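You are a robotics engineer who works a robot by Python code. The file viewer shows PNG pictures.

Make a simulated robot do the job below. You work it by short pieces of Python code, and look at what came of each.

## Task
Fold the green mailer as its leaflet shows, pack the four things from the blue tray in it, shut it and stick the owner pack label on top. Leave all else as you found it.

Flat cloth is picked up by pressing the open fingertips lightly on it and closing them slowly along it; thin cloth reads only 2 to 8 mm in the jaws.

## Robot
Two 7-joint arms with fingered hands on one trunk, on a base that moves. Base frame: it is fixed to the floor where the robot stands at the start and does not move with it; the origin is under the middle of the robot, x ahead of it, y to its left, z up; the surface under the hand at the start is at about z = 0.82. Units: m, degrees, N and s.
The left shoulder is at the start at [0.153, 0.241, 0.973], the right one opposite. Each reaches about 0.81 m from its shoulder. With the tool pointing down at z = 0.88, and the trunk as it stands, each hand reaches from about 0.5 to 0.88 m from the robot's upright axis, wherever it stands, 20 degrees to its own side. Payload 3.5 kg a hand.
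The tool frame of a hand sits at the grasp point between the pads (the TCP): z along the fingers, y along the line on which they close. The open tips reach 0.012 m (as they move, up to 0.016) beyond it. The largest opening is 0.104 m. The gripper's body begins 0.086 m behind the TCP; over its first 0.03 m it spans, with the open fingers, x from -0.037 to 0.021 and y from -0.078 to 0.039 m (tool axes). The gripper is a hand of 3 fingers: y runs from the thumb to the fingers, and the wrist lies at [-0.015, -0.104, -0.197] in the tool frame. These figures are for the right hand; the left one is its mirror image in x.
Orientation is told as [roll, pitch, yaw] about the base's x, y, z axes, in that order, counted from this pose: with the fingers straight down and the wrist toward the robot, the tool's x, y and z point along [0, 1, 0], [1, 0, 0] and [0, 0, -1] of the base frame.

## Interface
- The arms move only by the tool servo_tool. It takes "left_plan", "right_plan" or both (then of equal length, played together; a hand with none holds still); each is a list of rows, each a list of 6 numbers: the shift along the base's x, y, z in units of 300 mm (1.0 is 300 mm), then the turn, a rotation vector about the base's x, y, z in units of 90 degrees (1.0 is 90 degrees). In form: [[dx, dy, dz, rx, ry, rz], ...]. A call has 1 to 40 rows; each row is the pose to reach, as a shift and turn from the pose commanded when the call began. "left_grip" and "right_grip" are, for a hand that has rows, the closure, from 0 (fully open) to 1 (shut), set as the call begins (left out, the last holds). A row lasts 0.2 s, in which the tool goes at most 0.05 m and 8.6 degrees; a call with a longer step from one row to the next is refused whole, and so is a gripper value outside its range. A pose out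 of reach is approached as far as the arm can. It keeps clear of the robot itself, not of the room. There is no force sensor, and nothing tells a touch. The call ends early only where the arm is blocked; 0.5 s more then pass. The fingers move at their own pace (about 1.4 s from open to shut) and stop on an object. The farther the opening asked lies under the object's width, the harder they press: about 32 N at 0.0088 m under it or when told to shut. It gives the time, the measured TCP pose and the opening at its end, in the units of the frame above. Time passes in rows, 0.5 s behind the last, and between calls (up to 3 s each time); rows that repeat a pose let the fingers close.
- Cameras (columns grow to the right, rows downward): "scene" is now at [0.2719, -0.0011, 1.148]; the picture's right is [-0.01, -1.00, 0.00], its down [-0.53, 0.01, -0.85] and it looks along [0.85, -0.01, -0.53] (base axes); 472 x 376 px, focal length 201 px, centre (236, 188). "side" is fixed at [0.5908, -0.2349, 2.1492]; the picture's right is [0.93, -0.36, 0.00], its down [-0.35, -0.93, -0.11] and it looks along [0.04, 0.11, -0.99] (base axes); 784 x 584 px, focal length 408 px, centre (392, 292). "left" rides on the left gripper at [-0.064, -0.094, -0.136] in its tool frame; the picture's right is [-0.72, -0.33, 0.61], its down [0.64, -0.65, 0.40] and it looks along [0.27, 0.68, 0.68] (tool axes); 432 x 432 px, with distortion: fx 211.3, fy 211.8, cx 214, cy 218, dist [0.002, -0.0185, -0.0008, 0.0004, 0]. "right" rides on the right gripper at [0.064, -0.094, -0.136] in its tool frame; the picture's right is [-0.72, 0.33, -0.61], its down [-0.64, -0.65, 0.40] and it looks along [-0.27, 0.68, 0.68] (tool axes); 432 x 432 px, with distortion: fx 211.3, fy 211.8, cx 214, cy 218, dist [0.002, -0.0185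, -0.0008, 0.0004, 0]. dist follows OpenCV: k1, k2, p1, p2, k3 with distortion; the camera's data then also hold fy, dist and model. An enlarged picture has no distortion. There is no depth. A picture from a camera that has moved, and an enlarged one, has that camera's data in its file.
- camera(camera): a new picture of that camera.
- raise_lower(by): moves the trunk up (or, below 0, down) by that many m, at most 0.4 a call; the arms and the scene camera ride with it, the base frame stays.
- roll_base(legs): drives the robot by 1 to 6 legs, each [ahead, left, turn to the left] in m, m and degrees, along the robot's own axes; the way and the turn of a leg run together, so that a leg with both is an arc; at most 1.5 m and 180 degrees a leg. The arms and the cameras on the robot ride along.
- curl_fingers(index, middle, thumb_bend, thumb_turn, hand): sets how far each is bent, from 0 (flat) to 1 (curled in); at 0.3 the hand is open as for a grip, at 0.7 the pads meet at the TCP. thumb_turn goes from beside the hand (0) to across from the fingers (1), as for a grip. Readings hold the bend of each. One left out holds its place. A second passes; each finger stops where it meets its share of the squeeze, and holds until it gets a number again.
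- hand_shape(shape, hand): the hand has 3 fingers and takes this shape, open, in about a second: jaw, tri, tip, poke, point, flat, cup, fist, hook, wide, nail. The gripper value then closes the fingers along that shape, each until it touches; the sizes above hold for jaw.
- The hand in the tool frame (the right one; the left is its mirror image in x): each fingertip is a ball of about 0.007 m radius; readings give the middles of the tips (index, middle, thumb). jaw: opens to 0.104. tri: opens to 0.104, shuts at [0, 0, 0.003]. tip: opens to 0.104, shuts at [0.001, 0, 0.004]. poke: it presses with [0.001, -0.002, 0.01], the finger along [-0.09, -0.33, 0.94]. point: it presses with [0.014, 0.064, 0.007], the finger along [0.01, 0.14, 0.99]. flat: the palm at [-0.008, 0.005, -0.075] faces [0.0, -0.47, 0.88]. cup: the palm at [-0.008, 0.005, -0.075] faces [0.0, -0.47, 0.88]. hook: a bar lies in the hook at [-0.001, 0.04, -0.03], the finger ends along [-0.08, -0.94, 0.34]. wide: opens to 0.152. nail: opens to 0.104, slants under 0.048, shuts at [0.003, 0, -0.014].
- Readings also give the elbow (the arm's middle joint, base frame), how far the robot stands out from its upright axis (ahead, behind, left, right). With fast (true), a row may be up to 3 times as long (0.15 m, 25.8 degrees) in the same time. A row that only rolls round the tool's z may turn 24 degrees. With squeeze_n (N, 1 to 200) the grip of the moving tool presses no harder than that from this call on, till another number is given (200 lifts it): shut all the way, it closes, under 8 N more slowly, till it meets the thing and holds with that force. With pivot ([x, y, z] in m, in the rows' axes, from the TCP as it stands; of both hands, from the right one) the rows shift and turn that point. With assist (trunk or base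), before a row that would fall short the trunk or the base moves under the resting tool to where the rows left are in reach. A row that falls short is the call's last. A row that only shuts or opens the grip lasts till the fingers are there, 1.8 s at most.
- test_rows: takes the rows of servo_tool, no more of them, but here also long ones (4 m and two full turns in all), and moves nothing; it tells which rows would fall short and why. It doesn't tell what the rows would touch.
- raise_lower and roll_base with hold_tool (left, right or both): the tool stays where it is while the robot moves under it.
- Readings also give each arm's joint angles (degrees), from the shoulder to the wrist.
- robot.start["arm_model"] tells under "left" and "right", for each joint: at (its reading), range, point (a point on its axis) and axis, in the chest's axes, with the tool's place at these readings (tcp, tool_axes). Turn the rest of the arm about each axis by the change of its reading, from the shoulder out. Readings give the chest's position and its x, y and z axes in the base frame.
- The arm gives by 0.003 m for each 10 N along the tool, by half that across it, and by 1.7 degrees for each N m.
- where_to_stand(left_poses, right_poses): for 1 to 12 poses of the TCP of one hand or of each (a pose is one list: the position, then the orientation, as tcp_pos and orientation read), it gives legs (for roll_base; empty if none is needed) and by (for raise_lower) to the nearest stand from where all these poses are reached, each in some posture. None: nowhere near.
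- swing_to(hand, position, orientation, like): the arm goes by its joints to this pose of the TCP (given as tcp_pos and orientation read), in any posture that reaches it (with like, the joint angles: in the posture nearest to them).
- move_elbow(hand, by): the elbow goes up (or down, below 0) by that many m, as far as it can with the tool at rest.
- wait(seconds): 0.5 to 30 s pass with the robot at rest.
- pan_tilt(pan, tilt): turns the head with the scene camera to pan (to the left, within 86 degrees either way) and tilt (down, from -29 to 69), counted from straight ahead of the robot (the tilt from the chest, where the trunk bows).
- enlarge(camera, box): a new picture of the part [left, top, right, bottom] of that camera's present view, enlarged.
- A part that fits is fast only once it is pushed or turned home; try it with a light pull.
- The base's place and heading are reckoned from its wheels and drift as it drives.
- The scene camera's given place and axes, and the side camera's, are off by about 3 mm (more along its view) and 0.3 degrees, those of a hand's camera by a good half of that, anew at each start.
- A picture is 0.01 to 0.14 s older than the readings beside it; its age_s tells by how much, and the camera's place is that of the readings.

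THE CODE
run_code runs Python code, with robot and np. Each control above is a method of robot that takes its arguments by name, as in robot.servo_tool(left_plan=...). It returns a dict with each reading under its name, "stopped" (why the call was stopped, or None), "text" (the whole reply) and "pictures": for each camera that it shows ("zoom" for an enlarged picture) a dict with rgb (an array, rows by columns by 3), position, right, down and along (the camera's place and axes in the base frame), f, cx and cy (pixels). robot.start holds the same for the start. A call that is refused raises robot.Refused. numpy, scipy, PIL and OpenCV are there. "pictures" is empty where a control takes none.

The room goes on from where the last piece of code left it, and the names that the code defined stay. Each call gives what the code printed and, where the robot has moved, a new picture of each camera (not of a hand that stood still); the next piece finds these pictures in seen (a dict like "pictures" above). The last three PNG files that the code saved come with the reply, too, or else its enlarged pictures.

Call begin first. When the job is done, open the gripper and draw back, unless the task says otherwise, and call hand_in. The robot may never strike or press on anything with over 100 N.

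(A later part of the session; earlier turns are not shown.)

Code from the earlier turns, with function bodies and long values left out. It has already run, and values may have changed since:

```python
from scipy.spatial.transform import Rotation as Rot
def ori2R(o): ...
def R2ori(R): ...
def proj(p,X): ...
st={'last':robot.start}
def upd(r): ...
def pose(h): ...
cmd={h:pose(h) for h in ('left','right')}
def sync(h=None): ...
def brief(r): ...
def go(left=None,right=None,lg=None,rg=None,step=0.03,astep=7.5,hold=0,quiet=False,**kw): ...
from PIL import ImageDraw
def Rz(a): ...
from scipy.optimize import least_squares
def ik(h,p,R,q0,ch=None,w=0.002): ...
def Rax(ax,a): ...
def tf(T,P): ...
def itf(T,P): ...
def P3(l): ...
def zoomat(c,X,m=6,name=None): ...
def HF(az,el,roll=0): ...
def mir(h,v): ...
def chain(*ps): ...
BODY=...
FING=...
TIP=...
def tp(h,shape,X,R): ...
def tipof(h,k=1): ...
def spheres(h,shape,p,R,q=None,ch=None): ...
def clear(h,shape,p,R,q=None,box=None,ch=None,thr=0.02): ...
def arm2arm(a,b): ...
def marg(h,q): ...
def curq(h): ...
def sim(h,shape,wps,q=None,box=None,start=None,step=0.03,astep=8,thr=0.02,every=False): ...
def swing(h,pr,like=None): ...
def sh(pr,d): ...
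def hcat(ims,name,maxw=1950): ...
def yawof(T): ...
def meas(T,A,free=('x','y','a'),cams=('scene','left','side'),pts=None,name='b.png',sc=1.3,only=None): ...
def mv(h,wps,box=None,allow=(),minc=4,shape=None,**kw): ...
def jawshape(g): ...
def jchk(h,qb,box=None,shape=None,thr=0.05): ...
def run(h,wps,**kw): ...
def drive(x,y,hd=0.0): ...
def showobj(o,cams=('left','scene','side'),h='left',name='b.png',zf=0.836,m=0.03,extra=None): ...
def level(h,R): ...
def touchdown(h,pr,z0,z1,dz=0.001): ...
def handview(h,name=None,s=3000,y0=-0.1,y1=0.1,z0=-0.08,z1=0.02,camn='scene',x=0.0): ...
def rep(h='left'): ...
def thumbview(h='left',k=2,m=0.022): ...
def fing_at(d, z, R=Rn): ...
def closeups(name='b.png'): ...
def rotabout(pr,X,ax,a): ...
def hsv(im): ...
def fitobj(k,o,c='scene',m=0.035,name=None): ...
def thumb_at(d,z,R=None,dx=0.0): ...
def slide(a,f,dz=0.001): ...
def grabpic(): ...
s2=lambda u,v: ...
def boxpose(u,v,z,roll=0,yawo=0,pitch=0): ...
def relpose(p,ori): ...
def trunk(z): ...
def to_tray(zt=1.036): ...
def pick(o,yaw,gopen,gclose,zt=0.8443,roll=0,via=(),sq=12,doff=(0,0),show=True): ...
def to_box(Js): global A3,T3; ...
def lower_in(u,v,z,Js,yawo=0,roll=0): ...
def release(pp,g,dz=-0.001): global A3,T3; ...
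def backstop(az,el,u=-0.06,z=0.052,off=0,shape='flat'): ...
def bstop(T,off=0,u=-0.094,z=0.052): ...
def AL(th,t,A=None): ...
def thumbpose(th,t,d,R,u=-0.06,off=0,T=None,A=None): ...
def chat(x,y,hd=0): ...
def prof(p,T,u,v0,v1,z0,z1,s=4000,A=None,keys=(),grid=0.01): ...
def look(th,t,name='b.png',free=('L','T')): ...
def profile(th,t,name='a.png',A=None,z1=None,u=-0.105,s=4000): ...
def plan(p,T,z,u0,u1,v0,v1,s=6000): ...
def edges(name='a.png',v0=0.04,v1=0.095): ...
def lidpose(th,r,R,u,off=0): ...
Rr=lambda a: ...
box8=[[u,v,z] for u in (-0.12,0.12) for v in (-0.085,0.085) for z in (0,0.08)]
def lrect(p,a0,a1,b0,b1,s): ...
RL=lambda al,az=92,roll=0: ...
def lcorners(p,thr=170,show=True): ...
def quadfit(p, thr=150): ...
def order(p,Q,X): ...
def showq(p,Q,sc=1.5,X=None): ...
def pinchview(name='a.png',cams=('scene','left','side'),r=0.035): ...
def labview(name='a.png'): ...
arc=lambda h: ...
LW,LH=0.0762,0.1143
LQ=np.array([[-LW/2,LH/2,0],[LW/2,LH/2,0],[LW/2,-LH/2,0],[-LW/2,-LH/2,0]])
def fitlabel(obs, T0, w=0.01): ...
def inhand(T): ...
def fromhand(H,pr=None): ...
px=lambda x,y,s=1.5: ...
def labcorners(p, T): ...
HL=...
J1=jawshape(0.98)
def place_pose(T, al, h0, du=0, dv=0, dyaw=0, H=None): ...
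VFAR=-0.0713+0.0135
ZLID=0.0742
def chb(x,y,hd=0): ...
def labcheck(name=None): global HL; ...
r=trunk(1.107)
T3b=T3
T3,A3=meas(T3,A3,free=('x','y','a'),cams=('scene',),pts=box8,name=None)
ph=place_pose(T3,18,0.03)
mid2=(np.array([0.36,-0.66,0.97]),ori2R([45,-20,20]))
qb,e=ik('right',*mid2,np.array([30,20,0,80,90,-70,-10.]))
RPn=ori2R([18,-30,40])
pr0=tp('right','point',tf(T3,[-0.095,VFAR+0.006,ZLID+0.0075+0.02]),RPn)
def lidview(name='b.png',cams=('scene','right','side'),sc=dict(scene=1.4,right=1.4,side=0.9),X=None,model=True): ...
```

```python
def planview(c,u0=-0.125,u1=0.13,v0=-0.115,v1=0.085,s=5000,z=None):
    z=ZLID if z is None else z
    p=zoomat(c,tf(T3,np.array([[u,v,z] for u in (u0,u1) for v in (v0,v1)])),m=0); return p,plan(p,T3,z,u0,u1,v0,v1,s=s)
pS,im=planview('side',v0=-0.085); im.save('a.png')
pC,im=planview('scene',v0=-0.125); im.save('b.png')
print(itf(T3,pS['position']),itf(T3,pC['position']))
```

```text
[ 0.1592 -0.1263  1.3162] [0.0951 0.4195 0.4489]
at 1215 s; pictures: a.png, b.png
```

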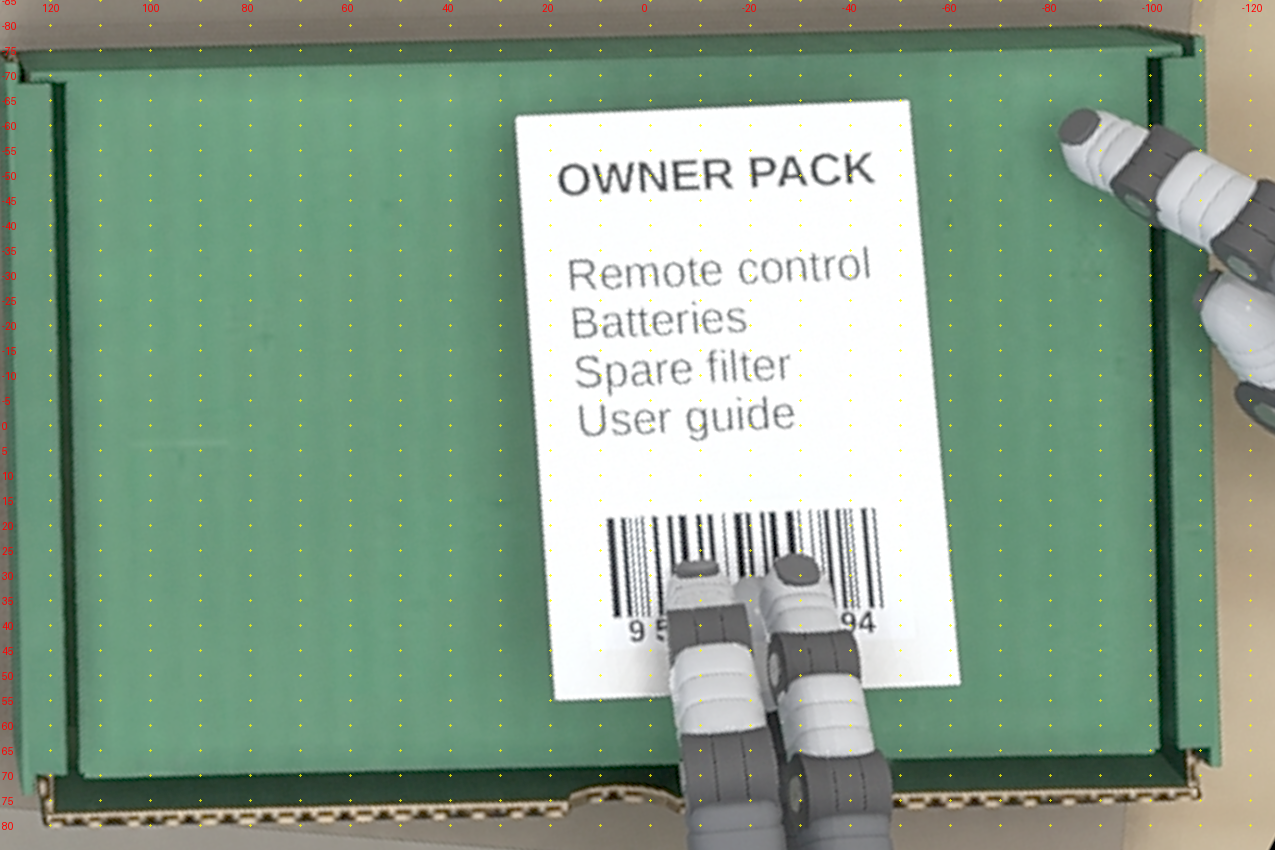

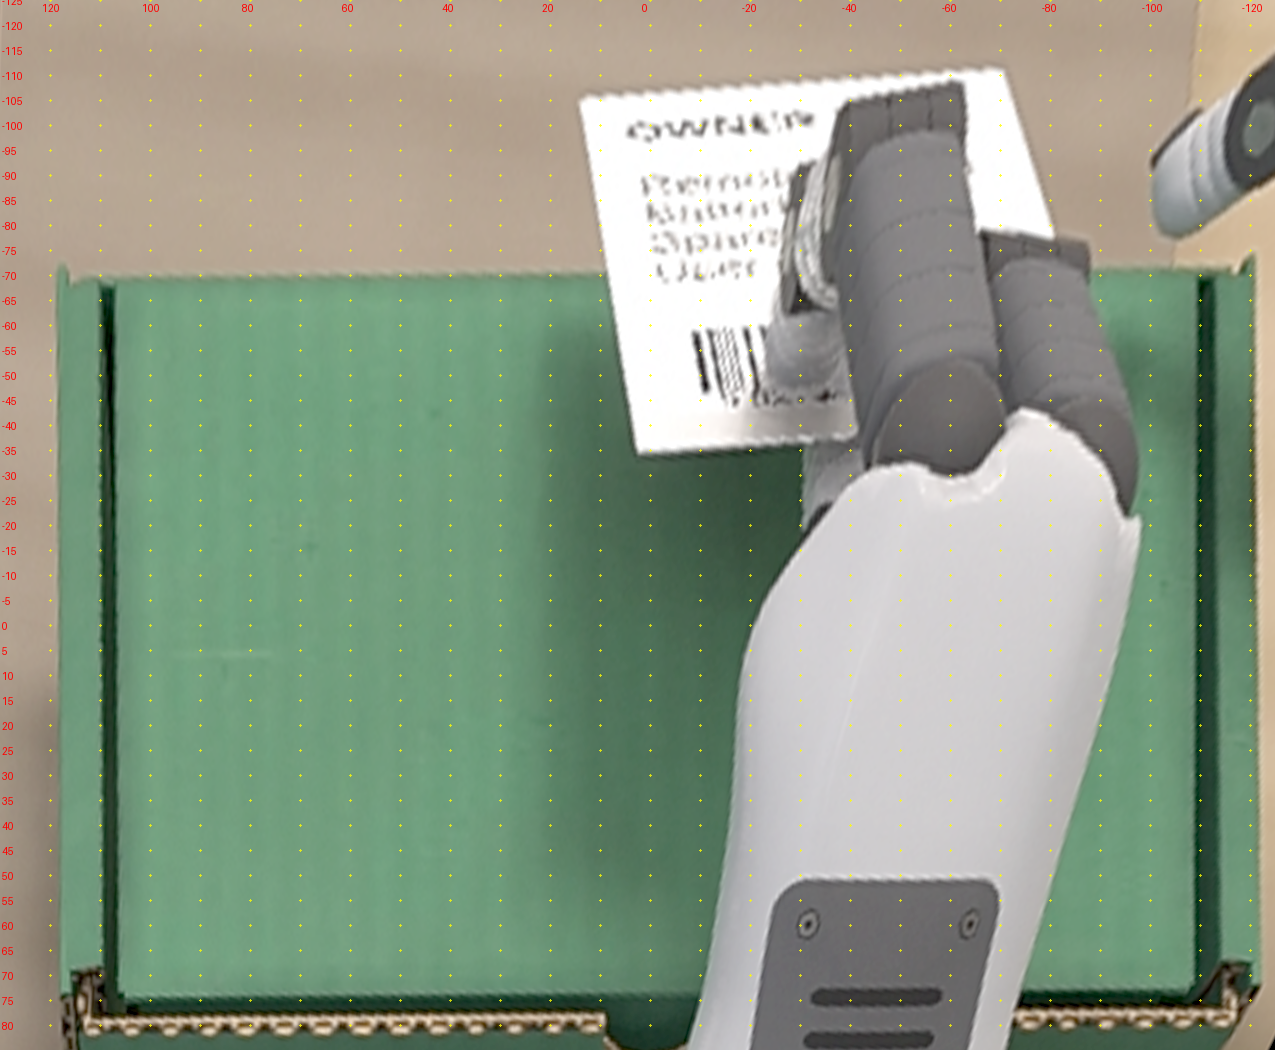

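```python
def lidframe(bl,br,fr,fl,v0,u1=0.13,s=5000):
    f=lambda a:np.array([u1-a[0]/s,v0+a[1]/s,ZLID]); BL,BR,FR,FL=[f(a) for a in (bl,br,fr,fl)]
    eu=(BL-BR)+(FL-FR); eu/=np.linalg.norm(eu); ev=np.cross([0,0,1.],eu); o=(BL+BR)/2+ev*0.0706
    return (tf(T3,o),T3[1]@np.stack([eu,ev,[0,0,1.]],1))   # lid top frame in that camera's own world
LS=lidframe((65,72),(1146,46),(1158,753),(79,777),-0.085); LCm=lidframe((114,280),(1197,269),(1193,989),(118,997),-0.125)
print('lid by side',LS[0],yawof(LS),'lid by scene',LCm[0],yawof(LCm))
def lray(p,LF,a,v0,Tp,u1=0.13,s=5000):
    X=itf(LF,tf(Tp,[u1-a[0]/s,v0+a[1]/s,ZLID])); o=itf(LF,p['position']); d=X-o; return o,d/np.linalg.norm(d)
def labfit(rays,T0):
    un=lambda z:(T0[0]+z[:3]*0.001,Rot.from_rotvec(np.radians(z[3:])).as_matrix()@T0[1])
    def f(z):
        Q=tf(un(z),LQ); return np.concatenate([((Q[k]-o)-d*((Q[k]-o)@d))*1000 for k,(o,d) in rays]+[z*0.003])
    s=least_squares(f,np.zeros(6)); T=un(s.x); print('res',np.abs(s.fun[:-6]).max().round(2),'corners in lid frame (mm)',(tf(T,LQ)*1000).round(1).tolist()); return T
rays=[(k,lray(pS,LS,a,-0.085,T3)) for k,a in enumerate([(516,116),(909,100),(960,685),(555,700)])]+[(k,lray(pC,LCm,a,-0.125,T3)) for k,a in ((0,(580,100)),(1,(1002,67)),(3,(638,455)))]
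Tw=fromhand(HL); T0=(itf(LCm,Tw[0]),LCm[1].T@Tw[1]); print('predicted',(tf(T0,LQ)*1000).round(1).tolist())
Tl=labfit(rays,T0)
HL2=inhand((tf(LCm,Tl[0]),LCm[1]@Tl[1])); print(HL2[0],HL2[1].round(3)); print('tcp in label',itf(HL2,np.zeros(3)))
```

```text
lid by side [ 0.4852 -0.3999  0.9072] 97.87078001063497 lid by scene [ 0.4832 -0.4092  0.9072] 97.04917034325932
predicted [[19.7, -59.4, 27.3], [-56.5, -58.8, 27.3], [-55.6, 50.0, 62.5], [20.6, 49.3, 62.6]]
res 0.5 corners in lid frame (mm) [[21.8, -61.3, 31.8], [-54.4, -62.8, 34.5], [-55.4, 45.7, 70.4], [20.8, 47.2, 67.7]]
[ 0.0017 -0.0026  0.0434] [[-0.999 -0.002  0.043]
 [ 0.043 -0.103  0.994]
 [ 0.003  0.995  0.103]]
tcp in label [ 0.0017 -0.0435 -0.002 ]
at 1215 s; pictures: none, as the robot has not moved
```

```python
HL=HL2; LF=LCm
def place(al,h0,du=0,dv=0,dyaw=0):
    u_,v_=LF[1][:,0],LF[1][:,1]
    Rs=Rz(dyaw)@np.stack([-u_,-v_,[0,0,1.]],1)@Rax((1,0,0),-al)
    c=tf(LF,[-0.0197+du,-0.0558+dv,h0])-Rs@np.array([0,LH/2,0]); R=Rs@HL[1].T; return (c-R@HL[0],R)
pts=tf(HL,np.array([[a,b,0] for a in np.linspace(-LW/2,LW/2,6) for b in np.linspace(-LH/2,LH/2,8)]))
FING['lab']=list(FING[J1])+[np.r_[mir('left',p)*1000,0.3] for p in pts]
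pp=place(19,0); print(pp[0],R2ori(pp[1]),clear('left',jawshape(0.92),*pp,box=(T3,A3),thr=0.03))
e=pose('left')[0]-cmd['left'][0]; print(e)
mv('left',[sh(place(19,0.012),-e*0.5)],shape='lab',box=(T3,A3),minc=5,step=0.006,astep=2,hold=2); rep()
e=pose('left')[0]-cmd['left'][0]
mv('left',[sh(place(19,0.007),-e)],shape='lab',box=(T3,A3),minc=2,step=0.003,astep=2,hold=2); rep()
Tw=fromhand(HL); print((itf(LF,tf(Tw,LQ))*1000).round(1).tolist())
pS,im=planview('side',v0=-0.085); im.save('a.png')
pC,im=planview('scene',v0=-0.105); im.save('b.png')
```

```text
[ 0.4461 -0.4353  0.9381] [ 10.283  -76.7096  -3.6688] {'F': 3, 'L': 5, 'T': 5}
[ 0.0009  0.0001 -0.0028]
left clear {'F': 17, 'L': 14, 'T': 20} arms 30 reach True
left err [ 0.0009  0.0016 -0.0029] 0.4
w 0.0000 err [ 0.0009  0.0016 -0.0029] tips [[0.4523, -0.4389, 0.9538], [0.4498, -0.4211, 0.954], [0.4475, -0.4335, 0.9433]] [0.71, 0.71, 0.71, 1.0]
left clear {'F': 13, 'B': 18, 'L': 10, 'T': 16} arms 31 reach True
left err [ 0.0026  0.0016 -0.001 ] 0.4
w 0.0000 err [ 0.0026  0.0016 -0.001 ] tips [[0.4536, -0.4404, 0.9523], [0.4511, -0.4226, 0.9525], [0.4488, -0.435, 0.9418]] [0.71, 0.71, 0.71, 1.0]
[[18.3, -57.5, 8.9], [-57.9, -57.6, 9.4], [-57.9, 50.5, 46.3], [18.2, 50.7, 45.9]]
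at 1218 s; pictures: scene, left, side, a.png, b.png
```

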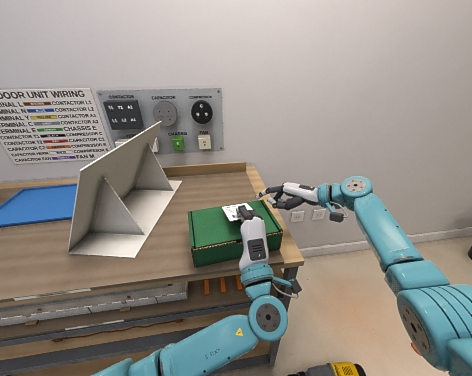

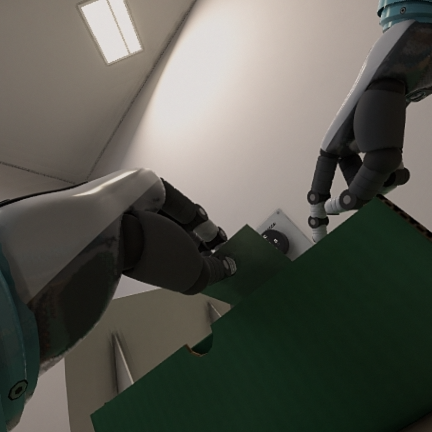

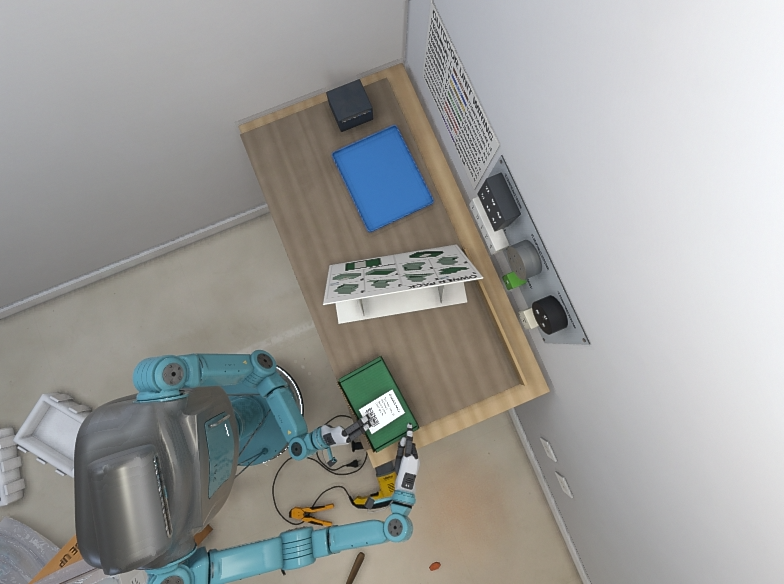

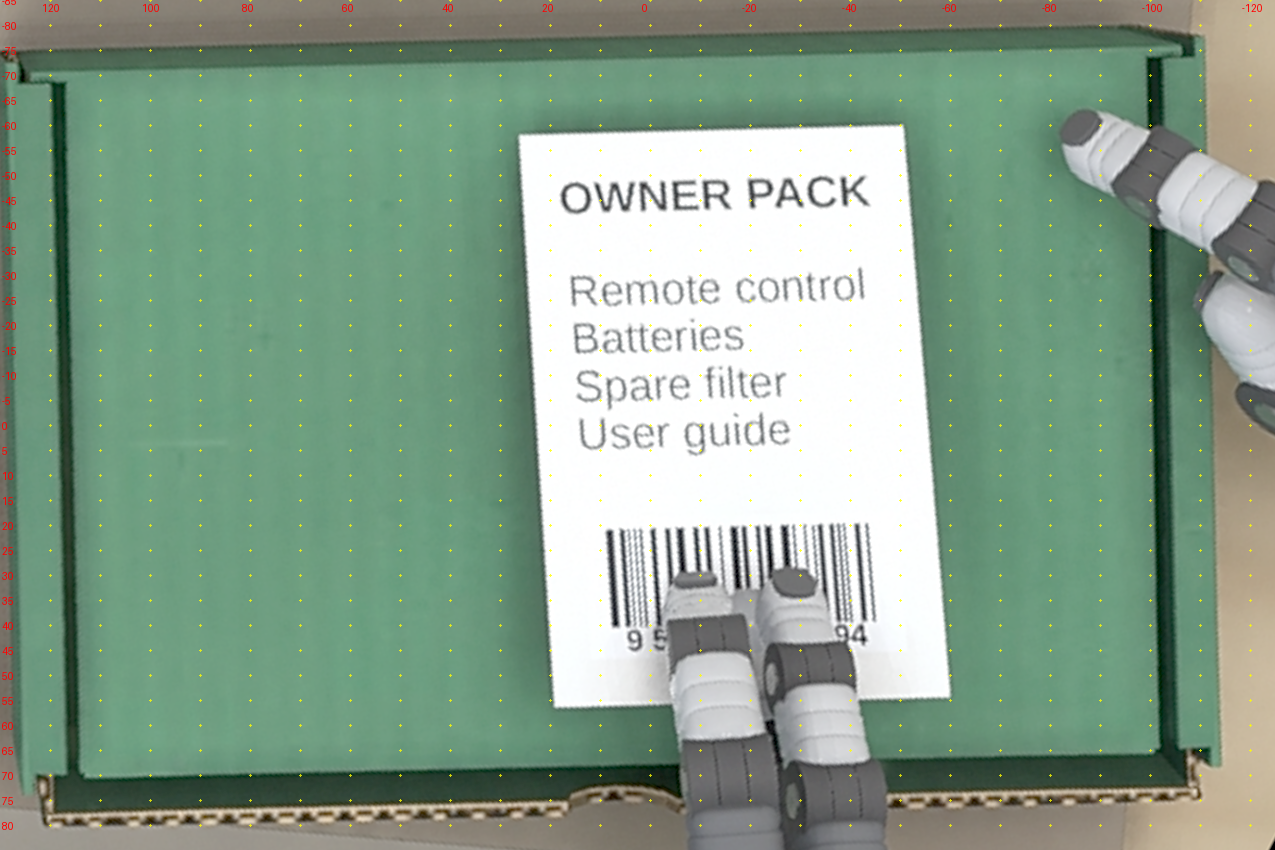

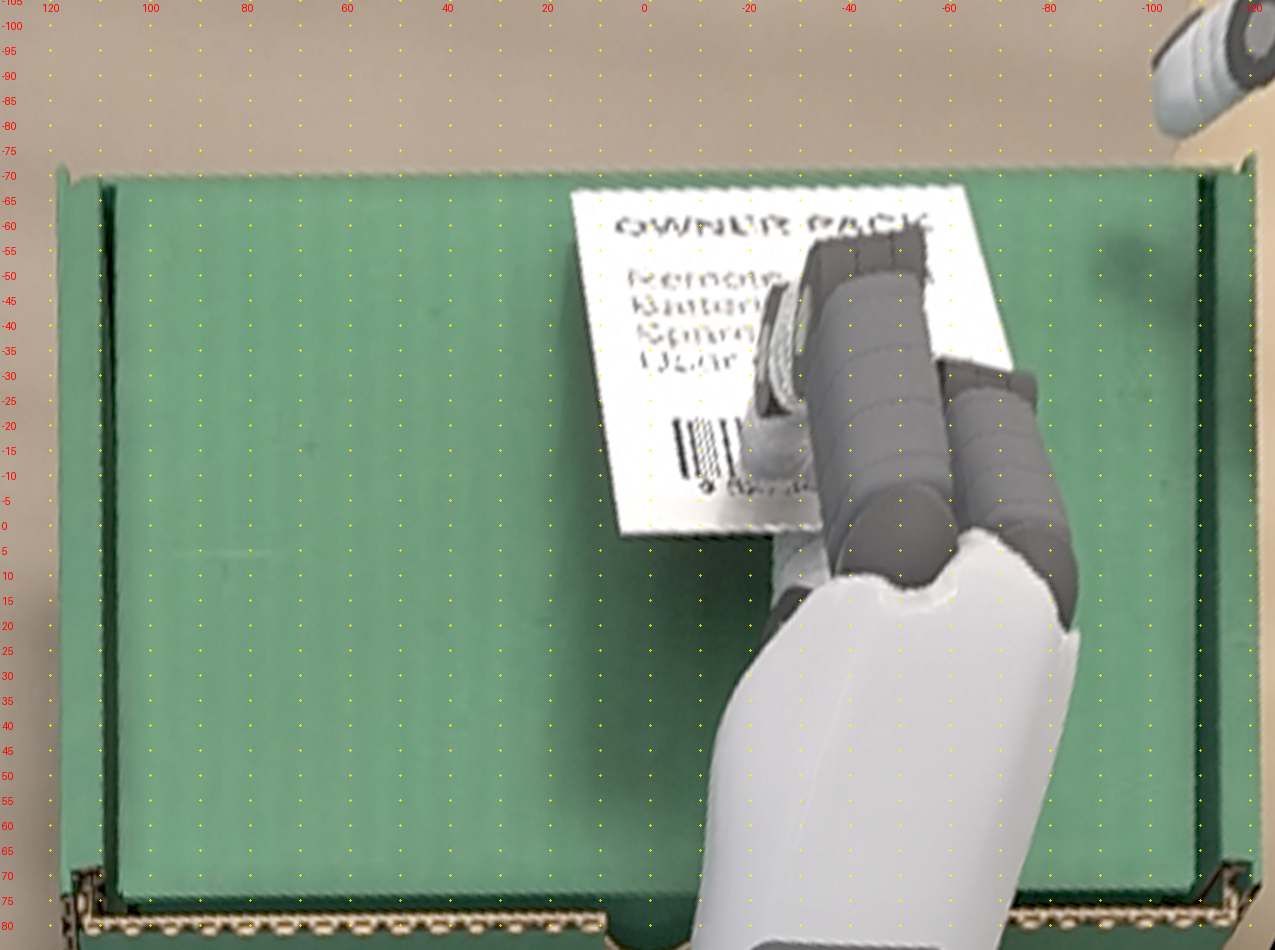

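```python
rays=[(k,lray(pS,LS,a,-0.085,T3)) for k,a in enumerate([(519,135),(903,125),(950,698),(555,708)])]+[(k,lray(pC,LCm,a,-0.105,T3)) for k,a in ((0,(571,191)),(1,(962,186)),(3,(620,534)))]
Tw=fromhand(HL); Tl=labfit(rays,(itf(LF,Tw[0]),LF[1].T@Tw[1]))
HL=inhand((tf(LF,Tl[0]),LF[1]@Tl[1]))
TIPR=np.array(st['last']['right_fingertips'][0])
def rpose(u,v,h,R=None): R=RPn if R is None else R; return (tf(LF,[u,v,h+0.007])-R@TIPR,R)
print(clear('right','point',*rpose(-0.085,-0.05,0),box=(T3,A3),thr=0.02))
pr=rpose(-0.085,-0.05,0.006); run('right',[pr],step=0.01,hold=2)
for hh in np.arange(0.004,-0.0051,-0.001):
    go(right=[rpose(-0.085,-0.05,hh)],hold=1,quiet=True); t=itf(LF,tipof('right',0)); print('h %.4f tip-0.007 %.4f err %.4f'%(hh,t[2]-0.007,t[2]-0.007-hh),st['last']['right_bend'][0],(np.array(st['last']['right_fingertips'][0])*1000).round(1))
    if hh<0.001 and t[2]-0.007-hh>0.0028: break
z=zoomat('right',np.array([tipof('right',0)+[a,b,c] for a in (-0.03,0.03) for b in (-0.02,0.05) for c in (-0.015,0.02)]),m=0); showq(z,None).save('a.png')
go(right=[rpose(-0.085,-0.05,0.012)],step=0.004,quiet=True);
```

```text
res 0.54 corners in lid frame (mm) [[18.6, -56.2, 8.7], [-57.6, -56.4, 8.8], [-57.8, 51.8, 45.7], [18.4, 52.0, 45.6]]
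{'B': 15, 'L': 2, 'EFm': 17, 'EBm': 13, 'Sm': -2, 'Rm': -2, 'Im': 3, 'Dm': 7}
h 0.0040 tip-0.007 0.0043 err 0.0003 0.29 [12.5 62.2  0.8]
h 0.0030 tip-0.007 0.0032 err 0.0002 0.29 [12.5 62.2  0.8]
h 0.0020 tip-0.007 0.0029 err 0.0009 0.29 [12.5 62.2  0.8]
h 0.0010 tip-0.007 0.0024 err 0.0014 0.29 [12.5 62.2  0.8]
h 0.0000 tip-0.007 0.0027 err 0.0027 0.29 [12.5 62.2  0.8]
right err [0.     0.0006 0.0039] 0.4
h -0.0010 tip-0.007 0.0033 err 0.0043 0.29 [12.5 62.2  0.8]
at 1224 s; pictures: scene, right, side, a.png
```

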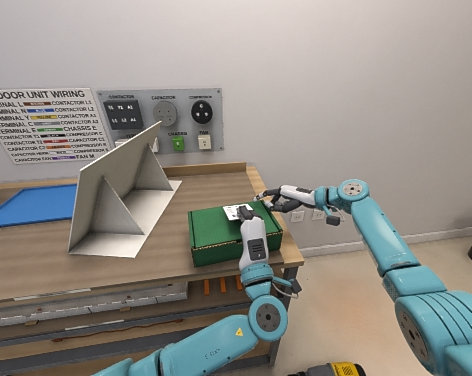

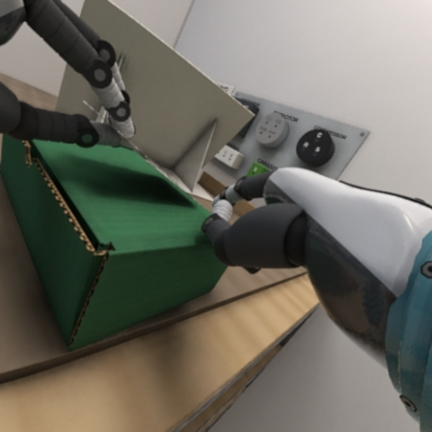

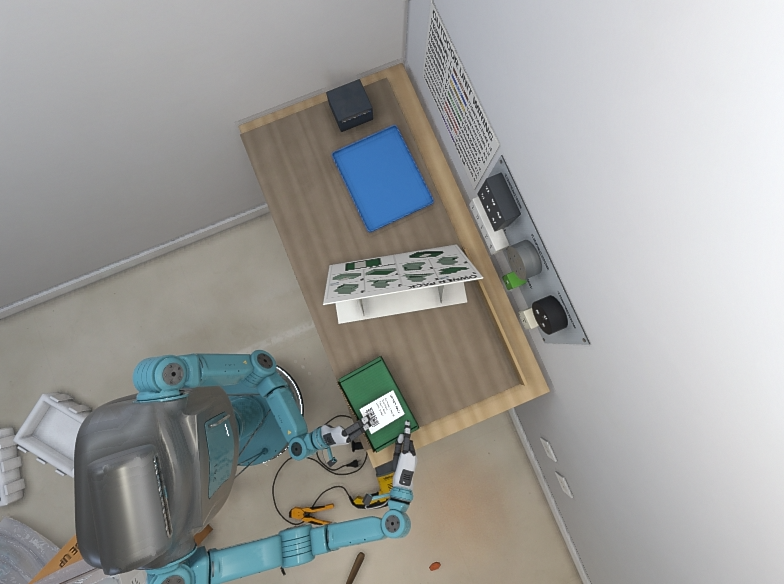

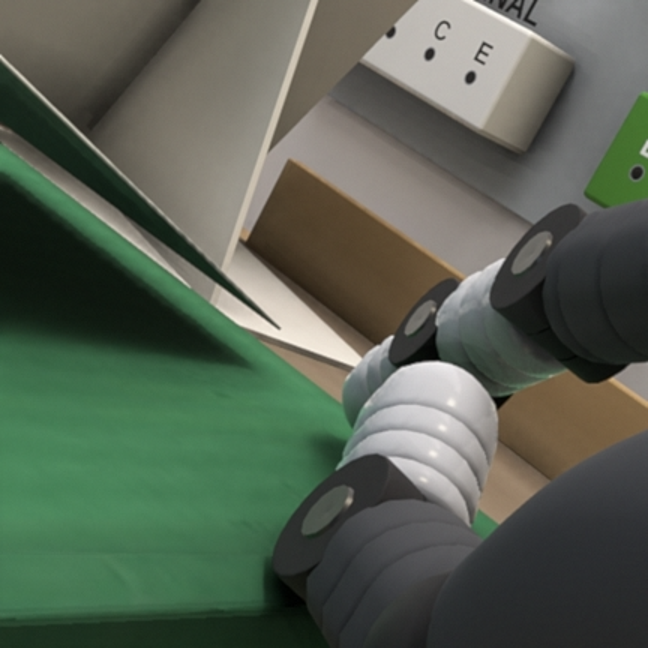

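```python
go(right=[sh(rpose(-0.11,-0.05,0.035),[0,0,0])],step=0.01,quiet=True)
Sl=spheres('left',J1,*place(19,0),curq('left')); g=np.random.default_rng(2)
for shape in ('poke','point'):
    res=[]; S0=mir('right',np.array(BODY+FING[shape])/1000); far=np.linalg.norm(S0[:,:3]-TIP[shape],axis=1)>0.022
    for i in range(140):
        o_=np.array([20,-25,30])+g.uniform(-25,25,3); R=ori2R(o_); pr=(tf(LF,[-0.025,-0.05,0.0075])-R@TIP[shape],R)
        P=S0[:,:3]@R.T+pr[0]; Pl=itf(LF,P); over=(np.abs(Pl[:,0])<0.14)&(np.abs(Pl[:,1])<0.10)
        lidc=(Pl[:,2]-S0[:,3])[far&over].min()
        Tw=fromhand(HL,place(19,0)); Pb=itf(Tw,P); ov=(np.abs(Pb[:,0])<0.045)&(np.abs(Pb[:,1])<0.065)&far; labc=(Pb[:,2]-S0[:,3])[ov].min() if ov.any() else 0.05
        if min(lidc,labc)<0.006: continue
        q,e=ik('right',*pr,curq('right'))
        if e<0.1 and q[3]>28: res.append((round(min(lidc,labc)*1000,1),arm2arm(Sl,spheres('right',shape,*pr,q)),o_.round(0),marg('right',q),q.round(0)))
    res.sort(key=lambda a:-min(a[0]*2,a[1]))
    for a in res[:4]: print(shape,a)
```

```text
poke (np.float64(15.0), 31, array([20., -2., 16.]), 13, array([ 85.,  -9., -33.,  40.,  49., -68.,   3.]))
poke (np.float64(15.0), 30, array([-2., -1., 36.]), 10, array([ 89., -12., -41.,  38.,  47., -69., -17.]))
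poke (np.float64(14.8), 32, array([11., -4., 29.]), 12, array([ 88., -11., -36.,  35.,  52., -68., -12.]))
poke (np.float64(14.0), 33, array([ 5., -6., 39.]), 11, array([ 89., -11., -36.,  33.,  56., -67., -26.]))
at 1225 s; pictures: scene, right, side
```

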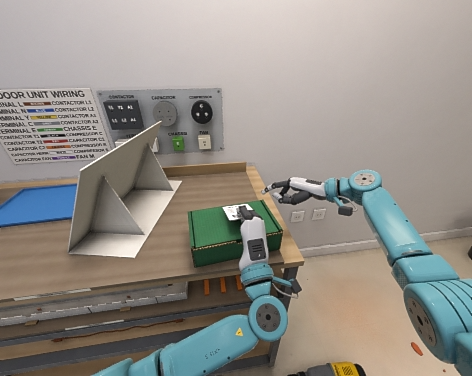

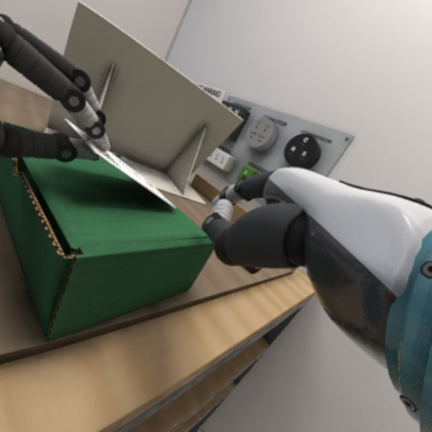

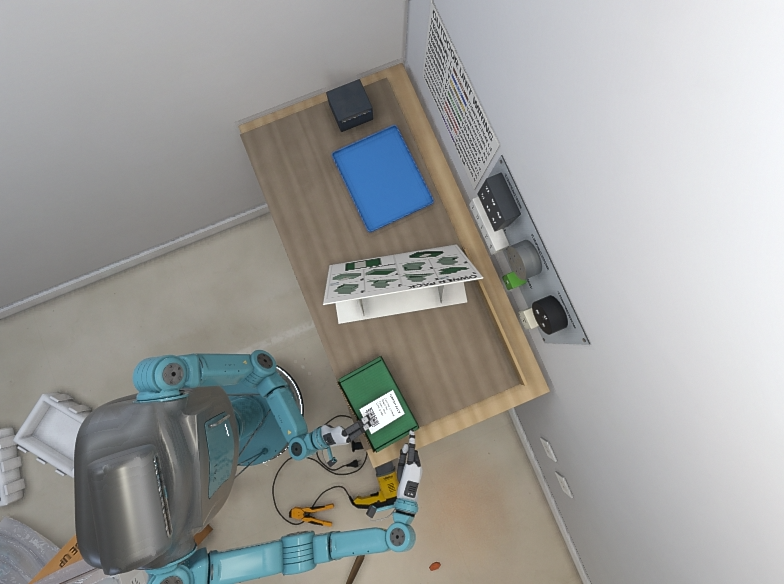

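```python
RPk=ori2R([16,-5,22])
mv('right',[(tf(LF,[-0.15,-0.01,0.075]),RPk)],shape='point',box=(T3,A3),minc=15)
upd(robot.hand_shape(shape='poke',hand='right')); sync('right')
TIPR=np.array(st['last']['right_fingertips'][0]); print(TIPR); RPn=RPk
mv('right',[rpose(-0.09,-0.05,0.03),rpose(-0.085,-0.05,0.006)],shape='poke',box=(T3,A3),minc=3,step=0.015,hold=2)
for hh in np.arange(0.004,-0.0051,-0.001):
    go(right=[rpose(-0.085,-0.05,hh)],hold=1,quiet=True); t=itf(LF,tipof('right',0)); print('h %.4f tip-0.007 %.4f err %.4f'%(hh,t[2]-0.007,t[2]-0.007-hh),t[:2],st['last']['right_bend'][0],(np.array(st['last']['right_fingertips'][0])*1000).round(1))
    if hh<0.001 and t[2]-0.007-hh>0.0025: break
z=zoomat('right',np.array([tipof('right',0)+[a,b,c] for a in (-0.03,0.03) for b in (-0.02,0.05) for c in (-0.015,0.02)]),m=0); showq(z,None).save('a.png')
go(right=[rpose(-0.085,-0.05,0.014)],step=0.004,quiet=True);
```

```text
right clear {} arms 100 reach True
[0.     0.0119 0.0065]
right clear {'L': 9, 'Rm': 20, 'Im': 20, 'Dm': 17} arms 60 reach True
h 0.0040 tip-0.007 0.0057 err 0.0017 [-0.0863 -0.0498] 0.62 [ 0.4 11.2  5.7]
h 0.0030 tip-0.007 0.0035 err 0.0005 [-0.0846 -0.0515] 0.62 [ 0.4 11.2  5.7]
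h 0.0020 tip-0.007 0.0033 err 0.0013 [-0.0864 -0.0498] 0.62 [ 0.4 11.2  5.7]
h 0.0010 tip-0.007 0.0020 err 0.0010 [-0.0856 -0.0505] 0.62 [ 0.4 11.2  5.7]
h 0.0000 tip-0.007 0.0010 err 0.0010 [-0.0852 -0.0506] 0.62 [ 0.4 11.2  5.7]
h -0.0010 tip-0.007 0.0007 err 0.0017 [-0.0856 -0.0461] 0.65 [1.1 6.9 5.5]
h -0.0020 tip-0.007 0.0006 err 0.0026 [-0.0867 -0.0414] 0.69 [2.  3.6 3.6]
at 1238 s; pictures: scene, right, side, a.png
```

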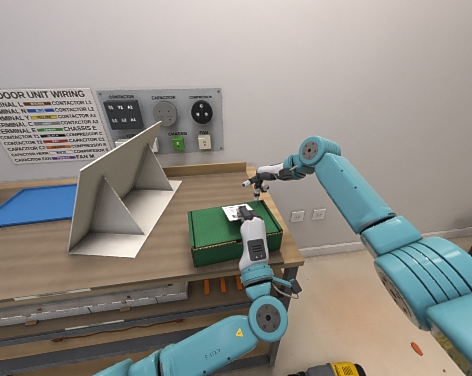

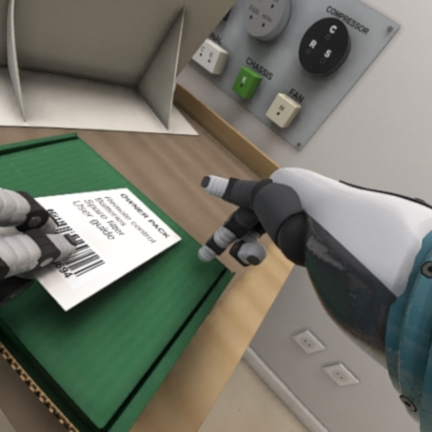

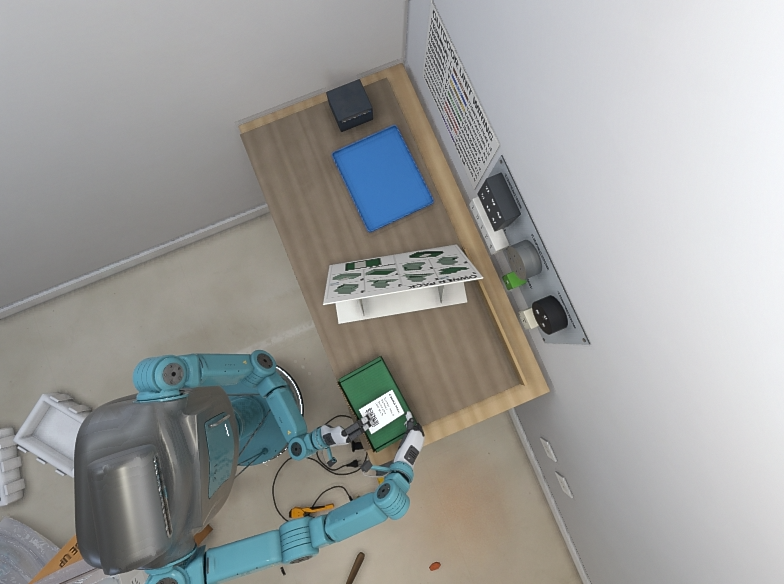

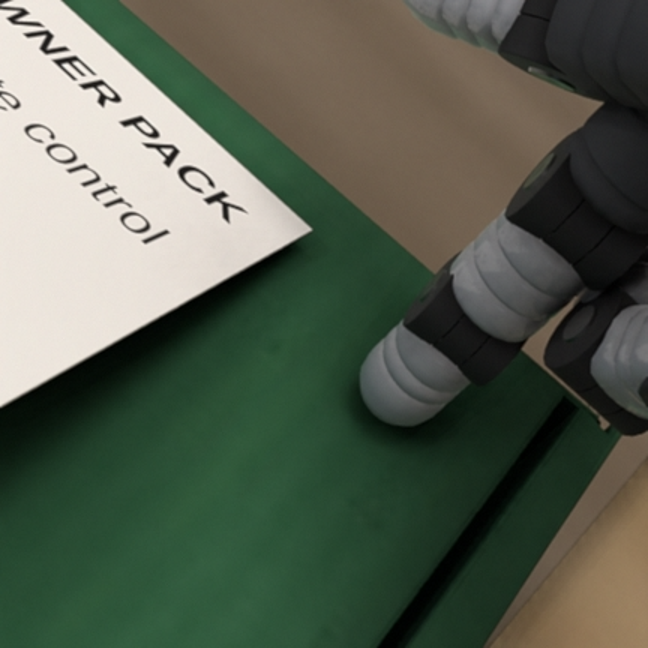

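```python
print(st['last']['right_bend'],st['last']['right_fingertips'],st['last']['right_shape'])
upd(robot.wait(seconds=1.5)); print(st['last']['right_bend'],st['last']['right_fingertips'])
TIPR=np.array(st['last']['right_fingertips'][0])
run('right',[rpose(-0.085,-0.05,0.005)],step=0.006,hold=1)
for hh in (0.002,0.0,-0.001,-0.002,-0.003):
    go(right=[rpose(-0.085,-0.05,hh)],hold=1,quiet=True); t=itf(LF,tipof('right',0)); print('h %.4f tip-0.007 %.4f err %.4f'%(hh,t[2]-0.007,t[2]-0.007-hh),t[:2],st['last']['right_bend'][0],(np.array(st['last']['right_fingertips'][0])*1000).round(1))
go(right=[rpose(-0.085,-0.05,0.014)],step=0.004,hold=1,quiet=True); print(st['last']['right_bend'],st['last']['right_fingertips'])
```

```text
[0.64, 0.93, 0.0, 0.09] [[0.0007, 0.0082, 0.0054], [-0.0095, -0.0043, -0.0473], [0.0357, 0.0391, -0.03]] poke
[0.64, 0.93, 0.0, 0.07] [[0.0007, 0.0082, 0.0054], [-0.0095, -0.0043, -0.0473], [0.0366, 0.0389, -0.031]]
h 0.0020 tip-0.007 0.0001 err -0.0019 [-0.0858 -0.0491] 0.65 [0.8 6.7 5.7]
h 0.0000 tip-0.007 0.0020 err 0.0020 [-0.0872 -0.0485] 0.69 [1.4 5.  3.8]
h -0.0010 tip-0.007 0.0009 err 0.0019 [-0.0882 -0.0407] 0.71 [ 2.2 -1.   3.6]
h -0.0020 tip-0.007 0.0003 err 0.0023 [-0.0886 -0.0411] 0.71 [ 2.2 -1.   3.6]
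right err [ 0.0011 -0.0021  0.0024] 0.3
h -0.0030 tip-0.007 0.0019 err 0.0049 [-0.0882 -0.0432] 0.71 [2.6 0.8 2.7]
[0.67, 0.93, 0.0, 0.09] [[0.0013, 0.007, 0.0042], [-0.0095, -0.0043, -0.0473], [0.0353, 0.0387, -0.0302]]
at 1247 s; pictures: scene, right, side
```

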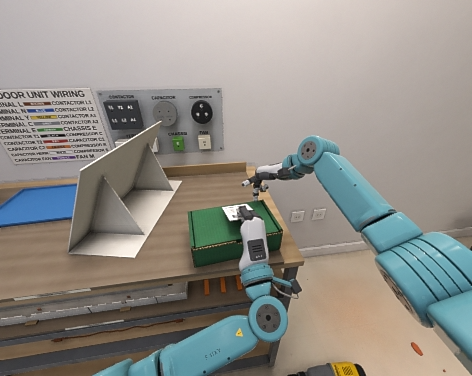

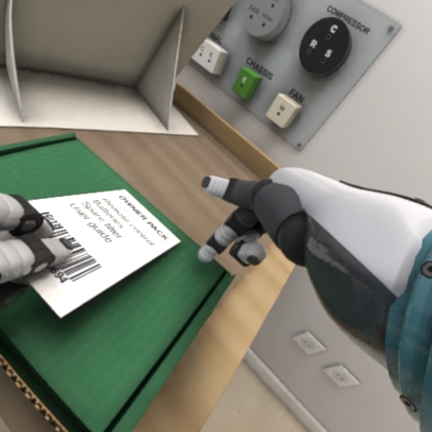

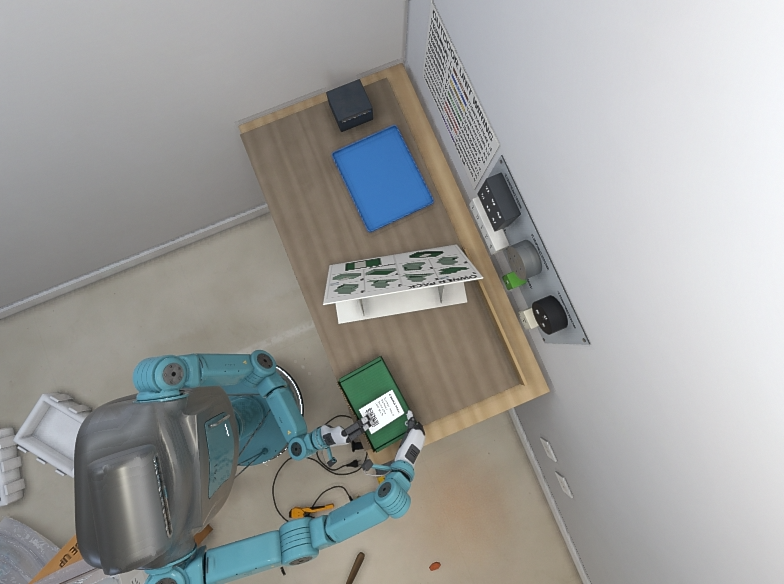

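```python
pS,im=planview('side',v0=-0.085); im.save('a.png')
FING['poke']=chain((-11,38,-80,10),(-11,33,-30,9),(-10,5,-32,8),(-10,-4,-47,7.5))+chain((8,35,-78,10),(4,26,-32,9),(1,7,5,7.5))+chain((12,-20,-90,15),(26,6,-62,12),(36,39,-30,8)); TIP['poke']=np.array([0.001,0.007,0.005])
ax=np.array([1-8,7-35,5+78.]); ax/=np.linalg.norm(ax)
shape='poke'; res=[]; S0=np.array(BODY+FING[shape])/1000; far=np.linalg.norm(S0[:,:3]-TIP[shape],axis=1)>0.022; Tw=fromhand(HL,place(19,0))
for yaw in (10,20,30,40,50):
  for roll in (5,15,25):
    R=Rz(yaw)@Rax((1,0,0),roll)@ori2R([0,-19,0]); pr=(tf(LF,[-0.025,-0.05,0.0075])-R@TIP[shape],R)
    P=S0[:,:3]@R.T+pr[0]; Pl=itf(LF,P); over=(np.abs(Pl[:,0])<0.14)&(np.abs(Pl[:,1])<0.10); lidc=(Pl[:,2]-S0[:,3])[far&over].min()
    Pb=itf(Tw,P); ov=(np.abs(Pb[:,0])<0.045)&(np.abs(Pb[:,1])<0.065)&far; labc=(Pb[:,2]-S0[:,3])[ov].min() if ov.any() else 0.05
    q,e=ik('right',*pr,curq('right')); print(yaw,roll,round(lidc*1000),round(labc*1000),arm2arm(Sl,spheres('right',shape,*pr,q)),q.round(0),round(e,2),(R@ax).round(2))
```

```text
10 5 27 24 12 [ 68.  -3. -42.  76.  19. -66.  25.] 0.0 [ 0.    0.01 -1.  ]
10 15 26 22 7 [ 66.  -3. -37.  76.  25. -63.  25.] 0.0 [-0.03  0.18 -0.98]
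10 25 25 18 9 [ 64.  -3. -32.  75.  31. -60.  24.] 0.0 [-0.05  0.34 -0.94]
20 5 27 24 -2 [ 70.  -1. -41.  73.  32. -61.  12.] 0.0 [ 0.    0.01 -1.  ]
20 15 26 23 6 [ 69.  -1. -37.  70.  40. -59.  12.] 0.0 [-0.06  0.17 -0.98]
20 25 25 20 15 [ 68.  -1. -33.  67.  48. -58.  10.] 0.0 [-0.11  0.33 -0.94]
30 5 27 24 0 [ 73.   0. -41.  67.  46. -59.  -3.] 0.0 [ 0.    0.01 -1.  ]
30 15 26 24 12 [ 73.  -0. -36.  62.  54. -59.  -5.] 0.0 [-0.09  0.16 -0.98]
30 25 25 21 28 [ 73.  -2. -32.  55.  62. -60.  -7.] 0.0 [-0.17  0.31 -0.94]
40 5 27 24 10 [ 76.  -1. -38.  58.  59. -60. -21.] 0.0 [-0.    0.01 -1.  ]
40 15 26 24 29 [ 78.  -3. -32.  48.  65. -62. -24.] 0.0 [-0.11  0.14 -0.98]
40 25 25 23 47 [ 81.  -6. -27.  36.  71. -65. -28.] 0.0 [-0.22  0.27 -0.94]
50 5 27 24 31 [ 81.  -5. -33.  44.  68. -64. -40.] 0.0 [-0.    0.01 -1.  ]
50 15 26 24 50 [ 89. -10. -25.  22.  72. -67. -48.] 0.01 [-0.13  0.12 -0.98]
50 25 25 24 60 [ 92. -10. -26.  11.  80. -67. -48.] 1.22 [-0.26  0.23 -0.94]
at 1247 s; pictures: a.png
```

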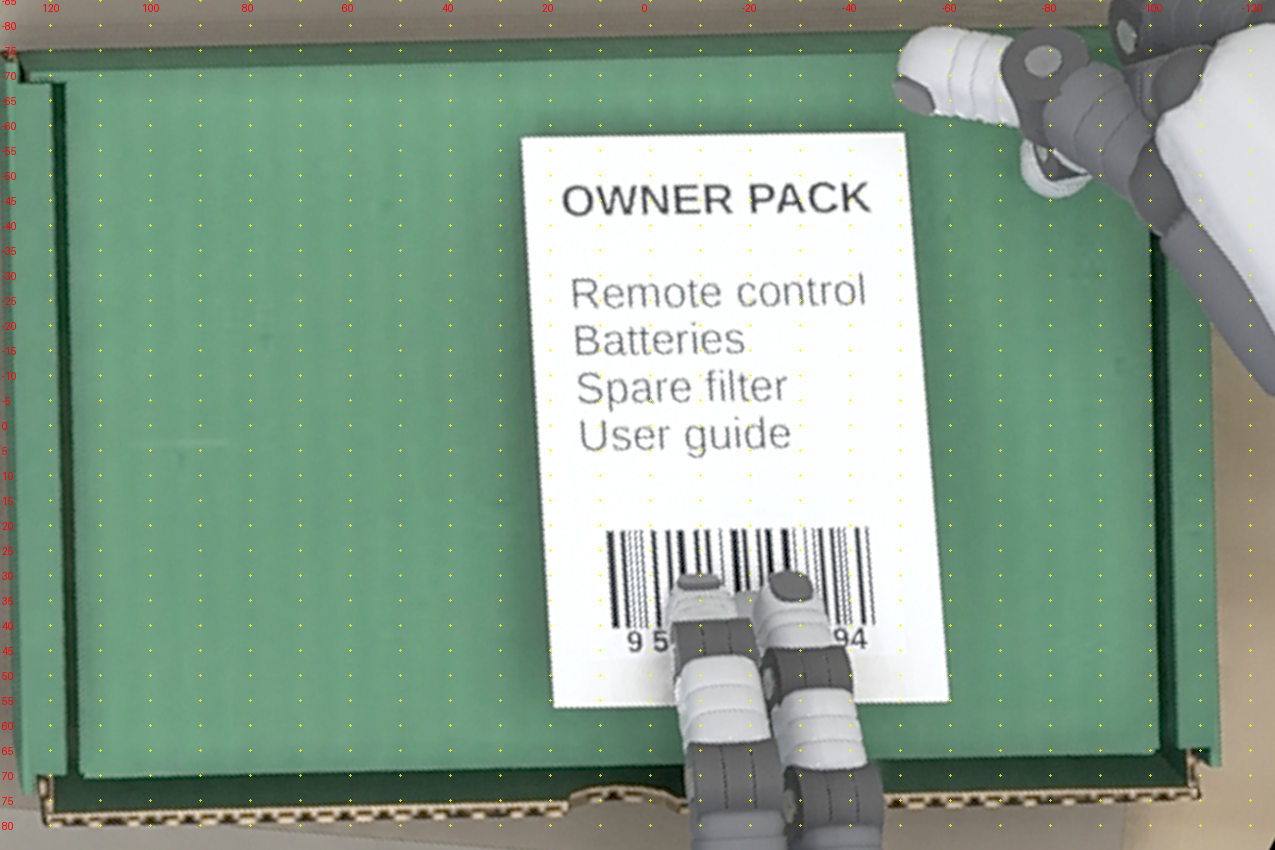

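```python
RPn=Rz(42)@Rax((1,0,0),15)@ori2R([0,-20,0])
mv('right',[rpose(-0.088,-0.05,0.02)],shape='poke',box=(T3,A3),minc=6,hold=2,squeeze_n=200); TIPR=np.array(st['last']['right_fingertips'][0]); print(TIPR)
run('right',[rpose(-0.088,-0.05,0.005)],step=0.006,hold=1)
for hh in (0.002,0.0,-0.001,-0.002,-0.003):
    go(right=[rpose(-0.088,-0.05,hh)],hold=1,quiet=True); t=itf(LF,tipof('right',0)); print('h %.4f tip-0.007 %.4f err %.4f'%(hh,t[2]-0.007,t[2]-0.007-hh),t[:2],st['last']['right_bend'][0],(np.array(st['last']['right_fingertips'][0])*1000).round(1))
go(right=[rpose(-0.088,-0.05,0.016)],step=0.004,hold=1,quiet=True); print(st['last']['right_bend'],st['last']['right_fingertips']); rep()
```

```text
right clear {'L': 16} arms 61 reach True
[0.0013 0.007  0.0042]
h 0.0020 tip-0.007 0.0006 err -0.0014 [-0.0896 -0.0508] 0.67 [1.3 7.  4.2]
h 0.0000 tip-0.007 0.0004 err 0.0004 [-0.0885 -0.0507] 0.66 [1.3 7.  4.2]
h -0.0010 tip-0.007 0.0008 err 0.0018 [-0.0883 -0.0482] 0.68 [1.9 4.7 3.4]
right err [0.0005 0.0009 0.0027] 0.4
h -0.0020 tip-0.007 0.0002 err 0.0022 [-0.0903 -0.0406] 0.72 [ 4.2 -2.8  2. ]
right err [ 0.0009 -0.0012  0.0028] 0.3
h -0.0030 tip-0.007 -0.0011 err 0.0019 [-0.0936 -0.0411] 0.72 [ 2.9 -3.2  2. ]
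[0.67, 0.93, 0.0, 0.08] [[0.0013, 0.0044, 0.0046], [-0.0095, -0.0043, -0.0473], [0.0369, 0.0391, -0.0301]]
w 0.0000 err [ 0.0016  0.0006 -0.0025] tips [[0.4521, -0.4418, 0.9506], [0.45, -0.4255, 0.9515], [0.4469, -0.4357, 0.9397]] [0.71, 0.7, 0.7, 1.0]
at 1256 s; pictures: scene, right, side
```

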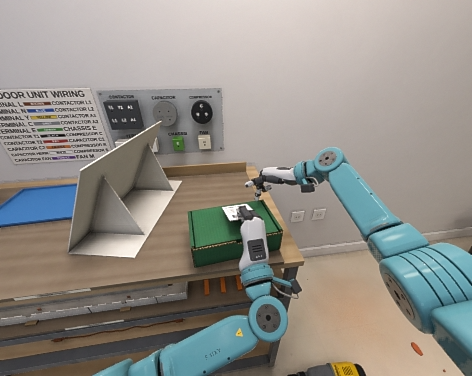

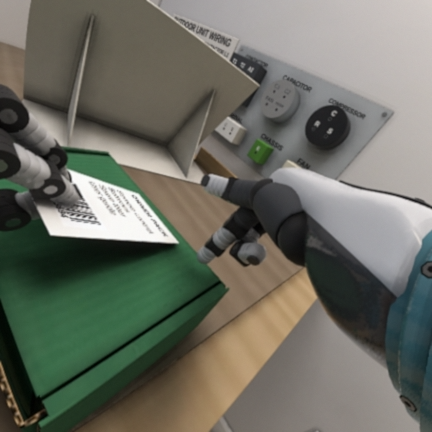

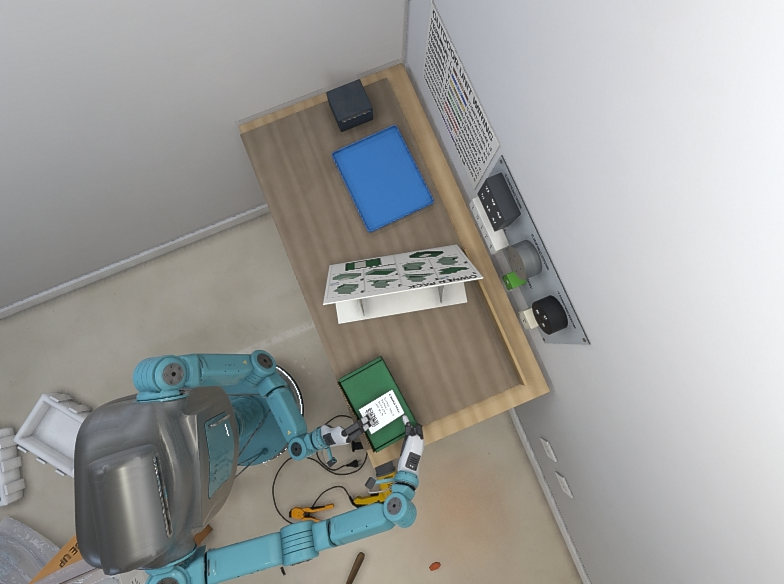

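```python
go(right=[rpose(-0.12,-0.05,0.05)],step=0.01,quiet=True)
shape='flat'; S0=np.array(BODY+FING[shape])/1000; far=np.linalg.norm(S0[:,:3]-TIP[shape],axis=1)>0.02; Tw=fromhand(HL,place(19,0)); res=[]
Sl=spheres('left',J1,*place(19,0),curq('left'))
for az in (35,50,65,80):
  for el in (35,45,55):
    for roll in (-25,0,25):
        R=HF(az,el,roll); pr=(tf(LF,[-0.025,-0.05,0.0085])-R@TIP[shape],R)
        P=S0[:,:3]@R.T+pr[0]; Pl=itf(LF,P); over=(np.abs(Pl[:,0])<0.14)&(np.abs(Pl[:,1])<0.10); lidc=(Pl[:,2]-S0[:,3])[far&over].min()
        Pb=itf(Tw,P); ov=(np.abs(Pb[:,0])<0.045)&(np.abs(Pb[:,1])<0.065)&far; labc=(Pb[:,2]-S0[:,3])[ov].min() if ov.any() else 0.05
        if min(lidc,labc)<0.004: continue
        q,e=ik('right',*pr,curq('right'))
        if e<0.1: print(az,el,roll,round(lidc*1000),round(labc*1000),arm2arm(Sl,spheres('right',shape,*pr,q)),q.round(0),marg('right',q))
```

```text
35 35 25 13 6 7 [ 72.   3. -36.  75.  53. -89.  15.] 25
35 45 25 14 7 20 [ 82.  -1. -40.  63.  56. -95.  16.] 19
35 55 25 14 8 35 [ 93.  -8. -42.  42.  57. -99.  12.] 14
50 35 25 13 5 13 [ 80.   3. -37.  58.  65. -89.  -8.] 25
50 45 25 14 6 23 [ 89.  -3. -40.  45.  63. -95.  -8.] 20
at 1258 s; pictures: scene, right, side
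```

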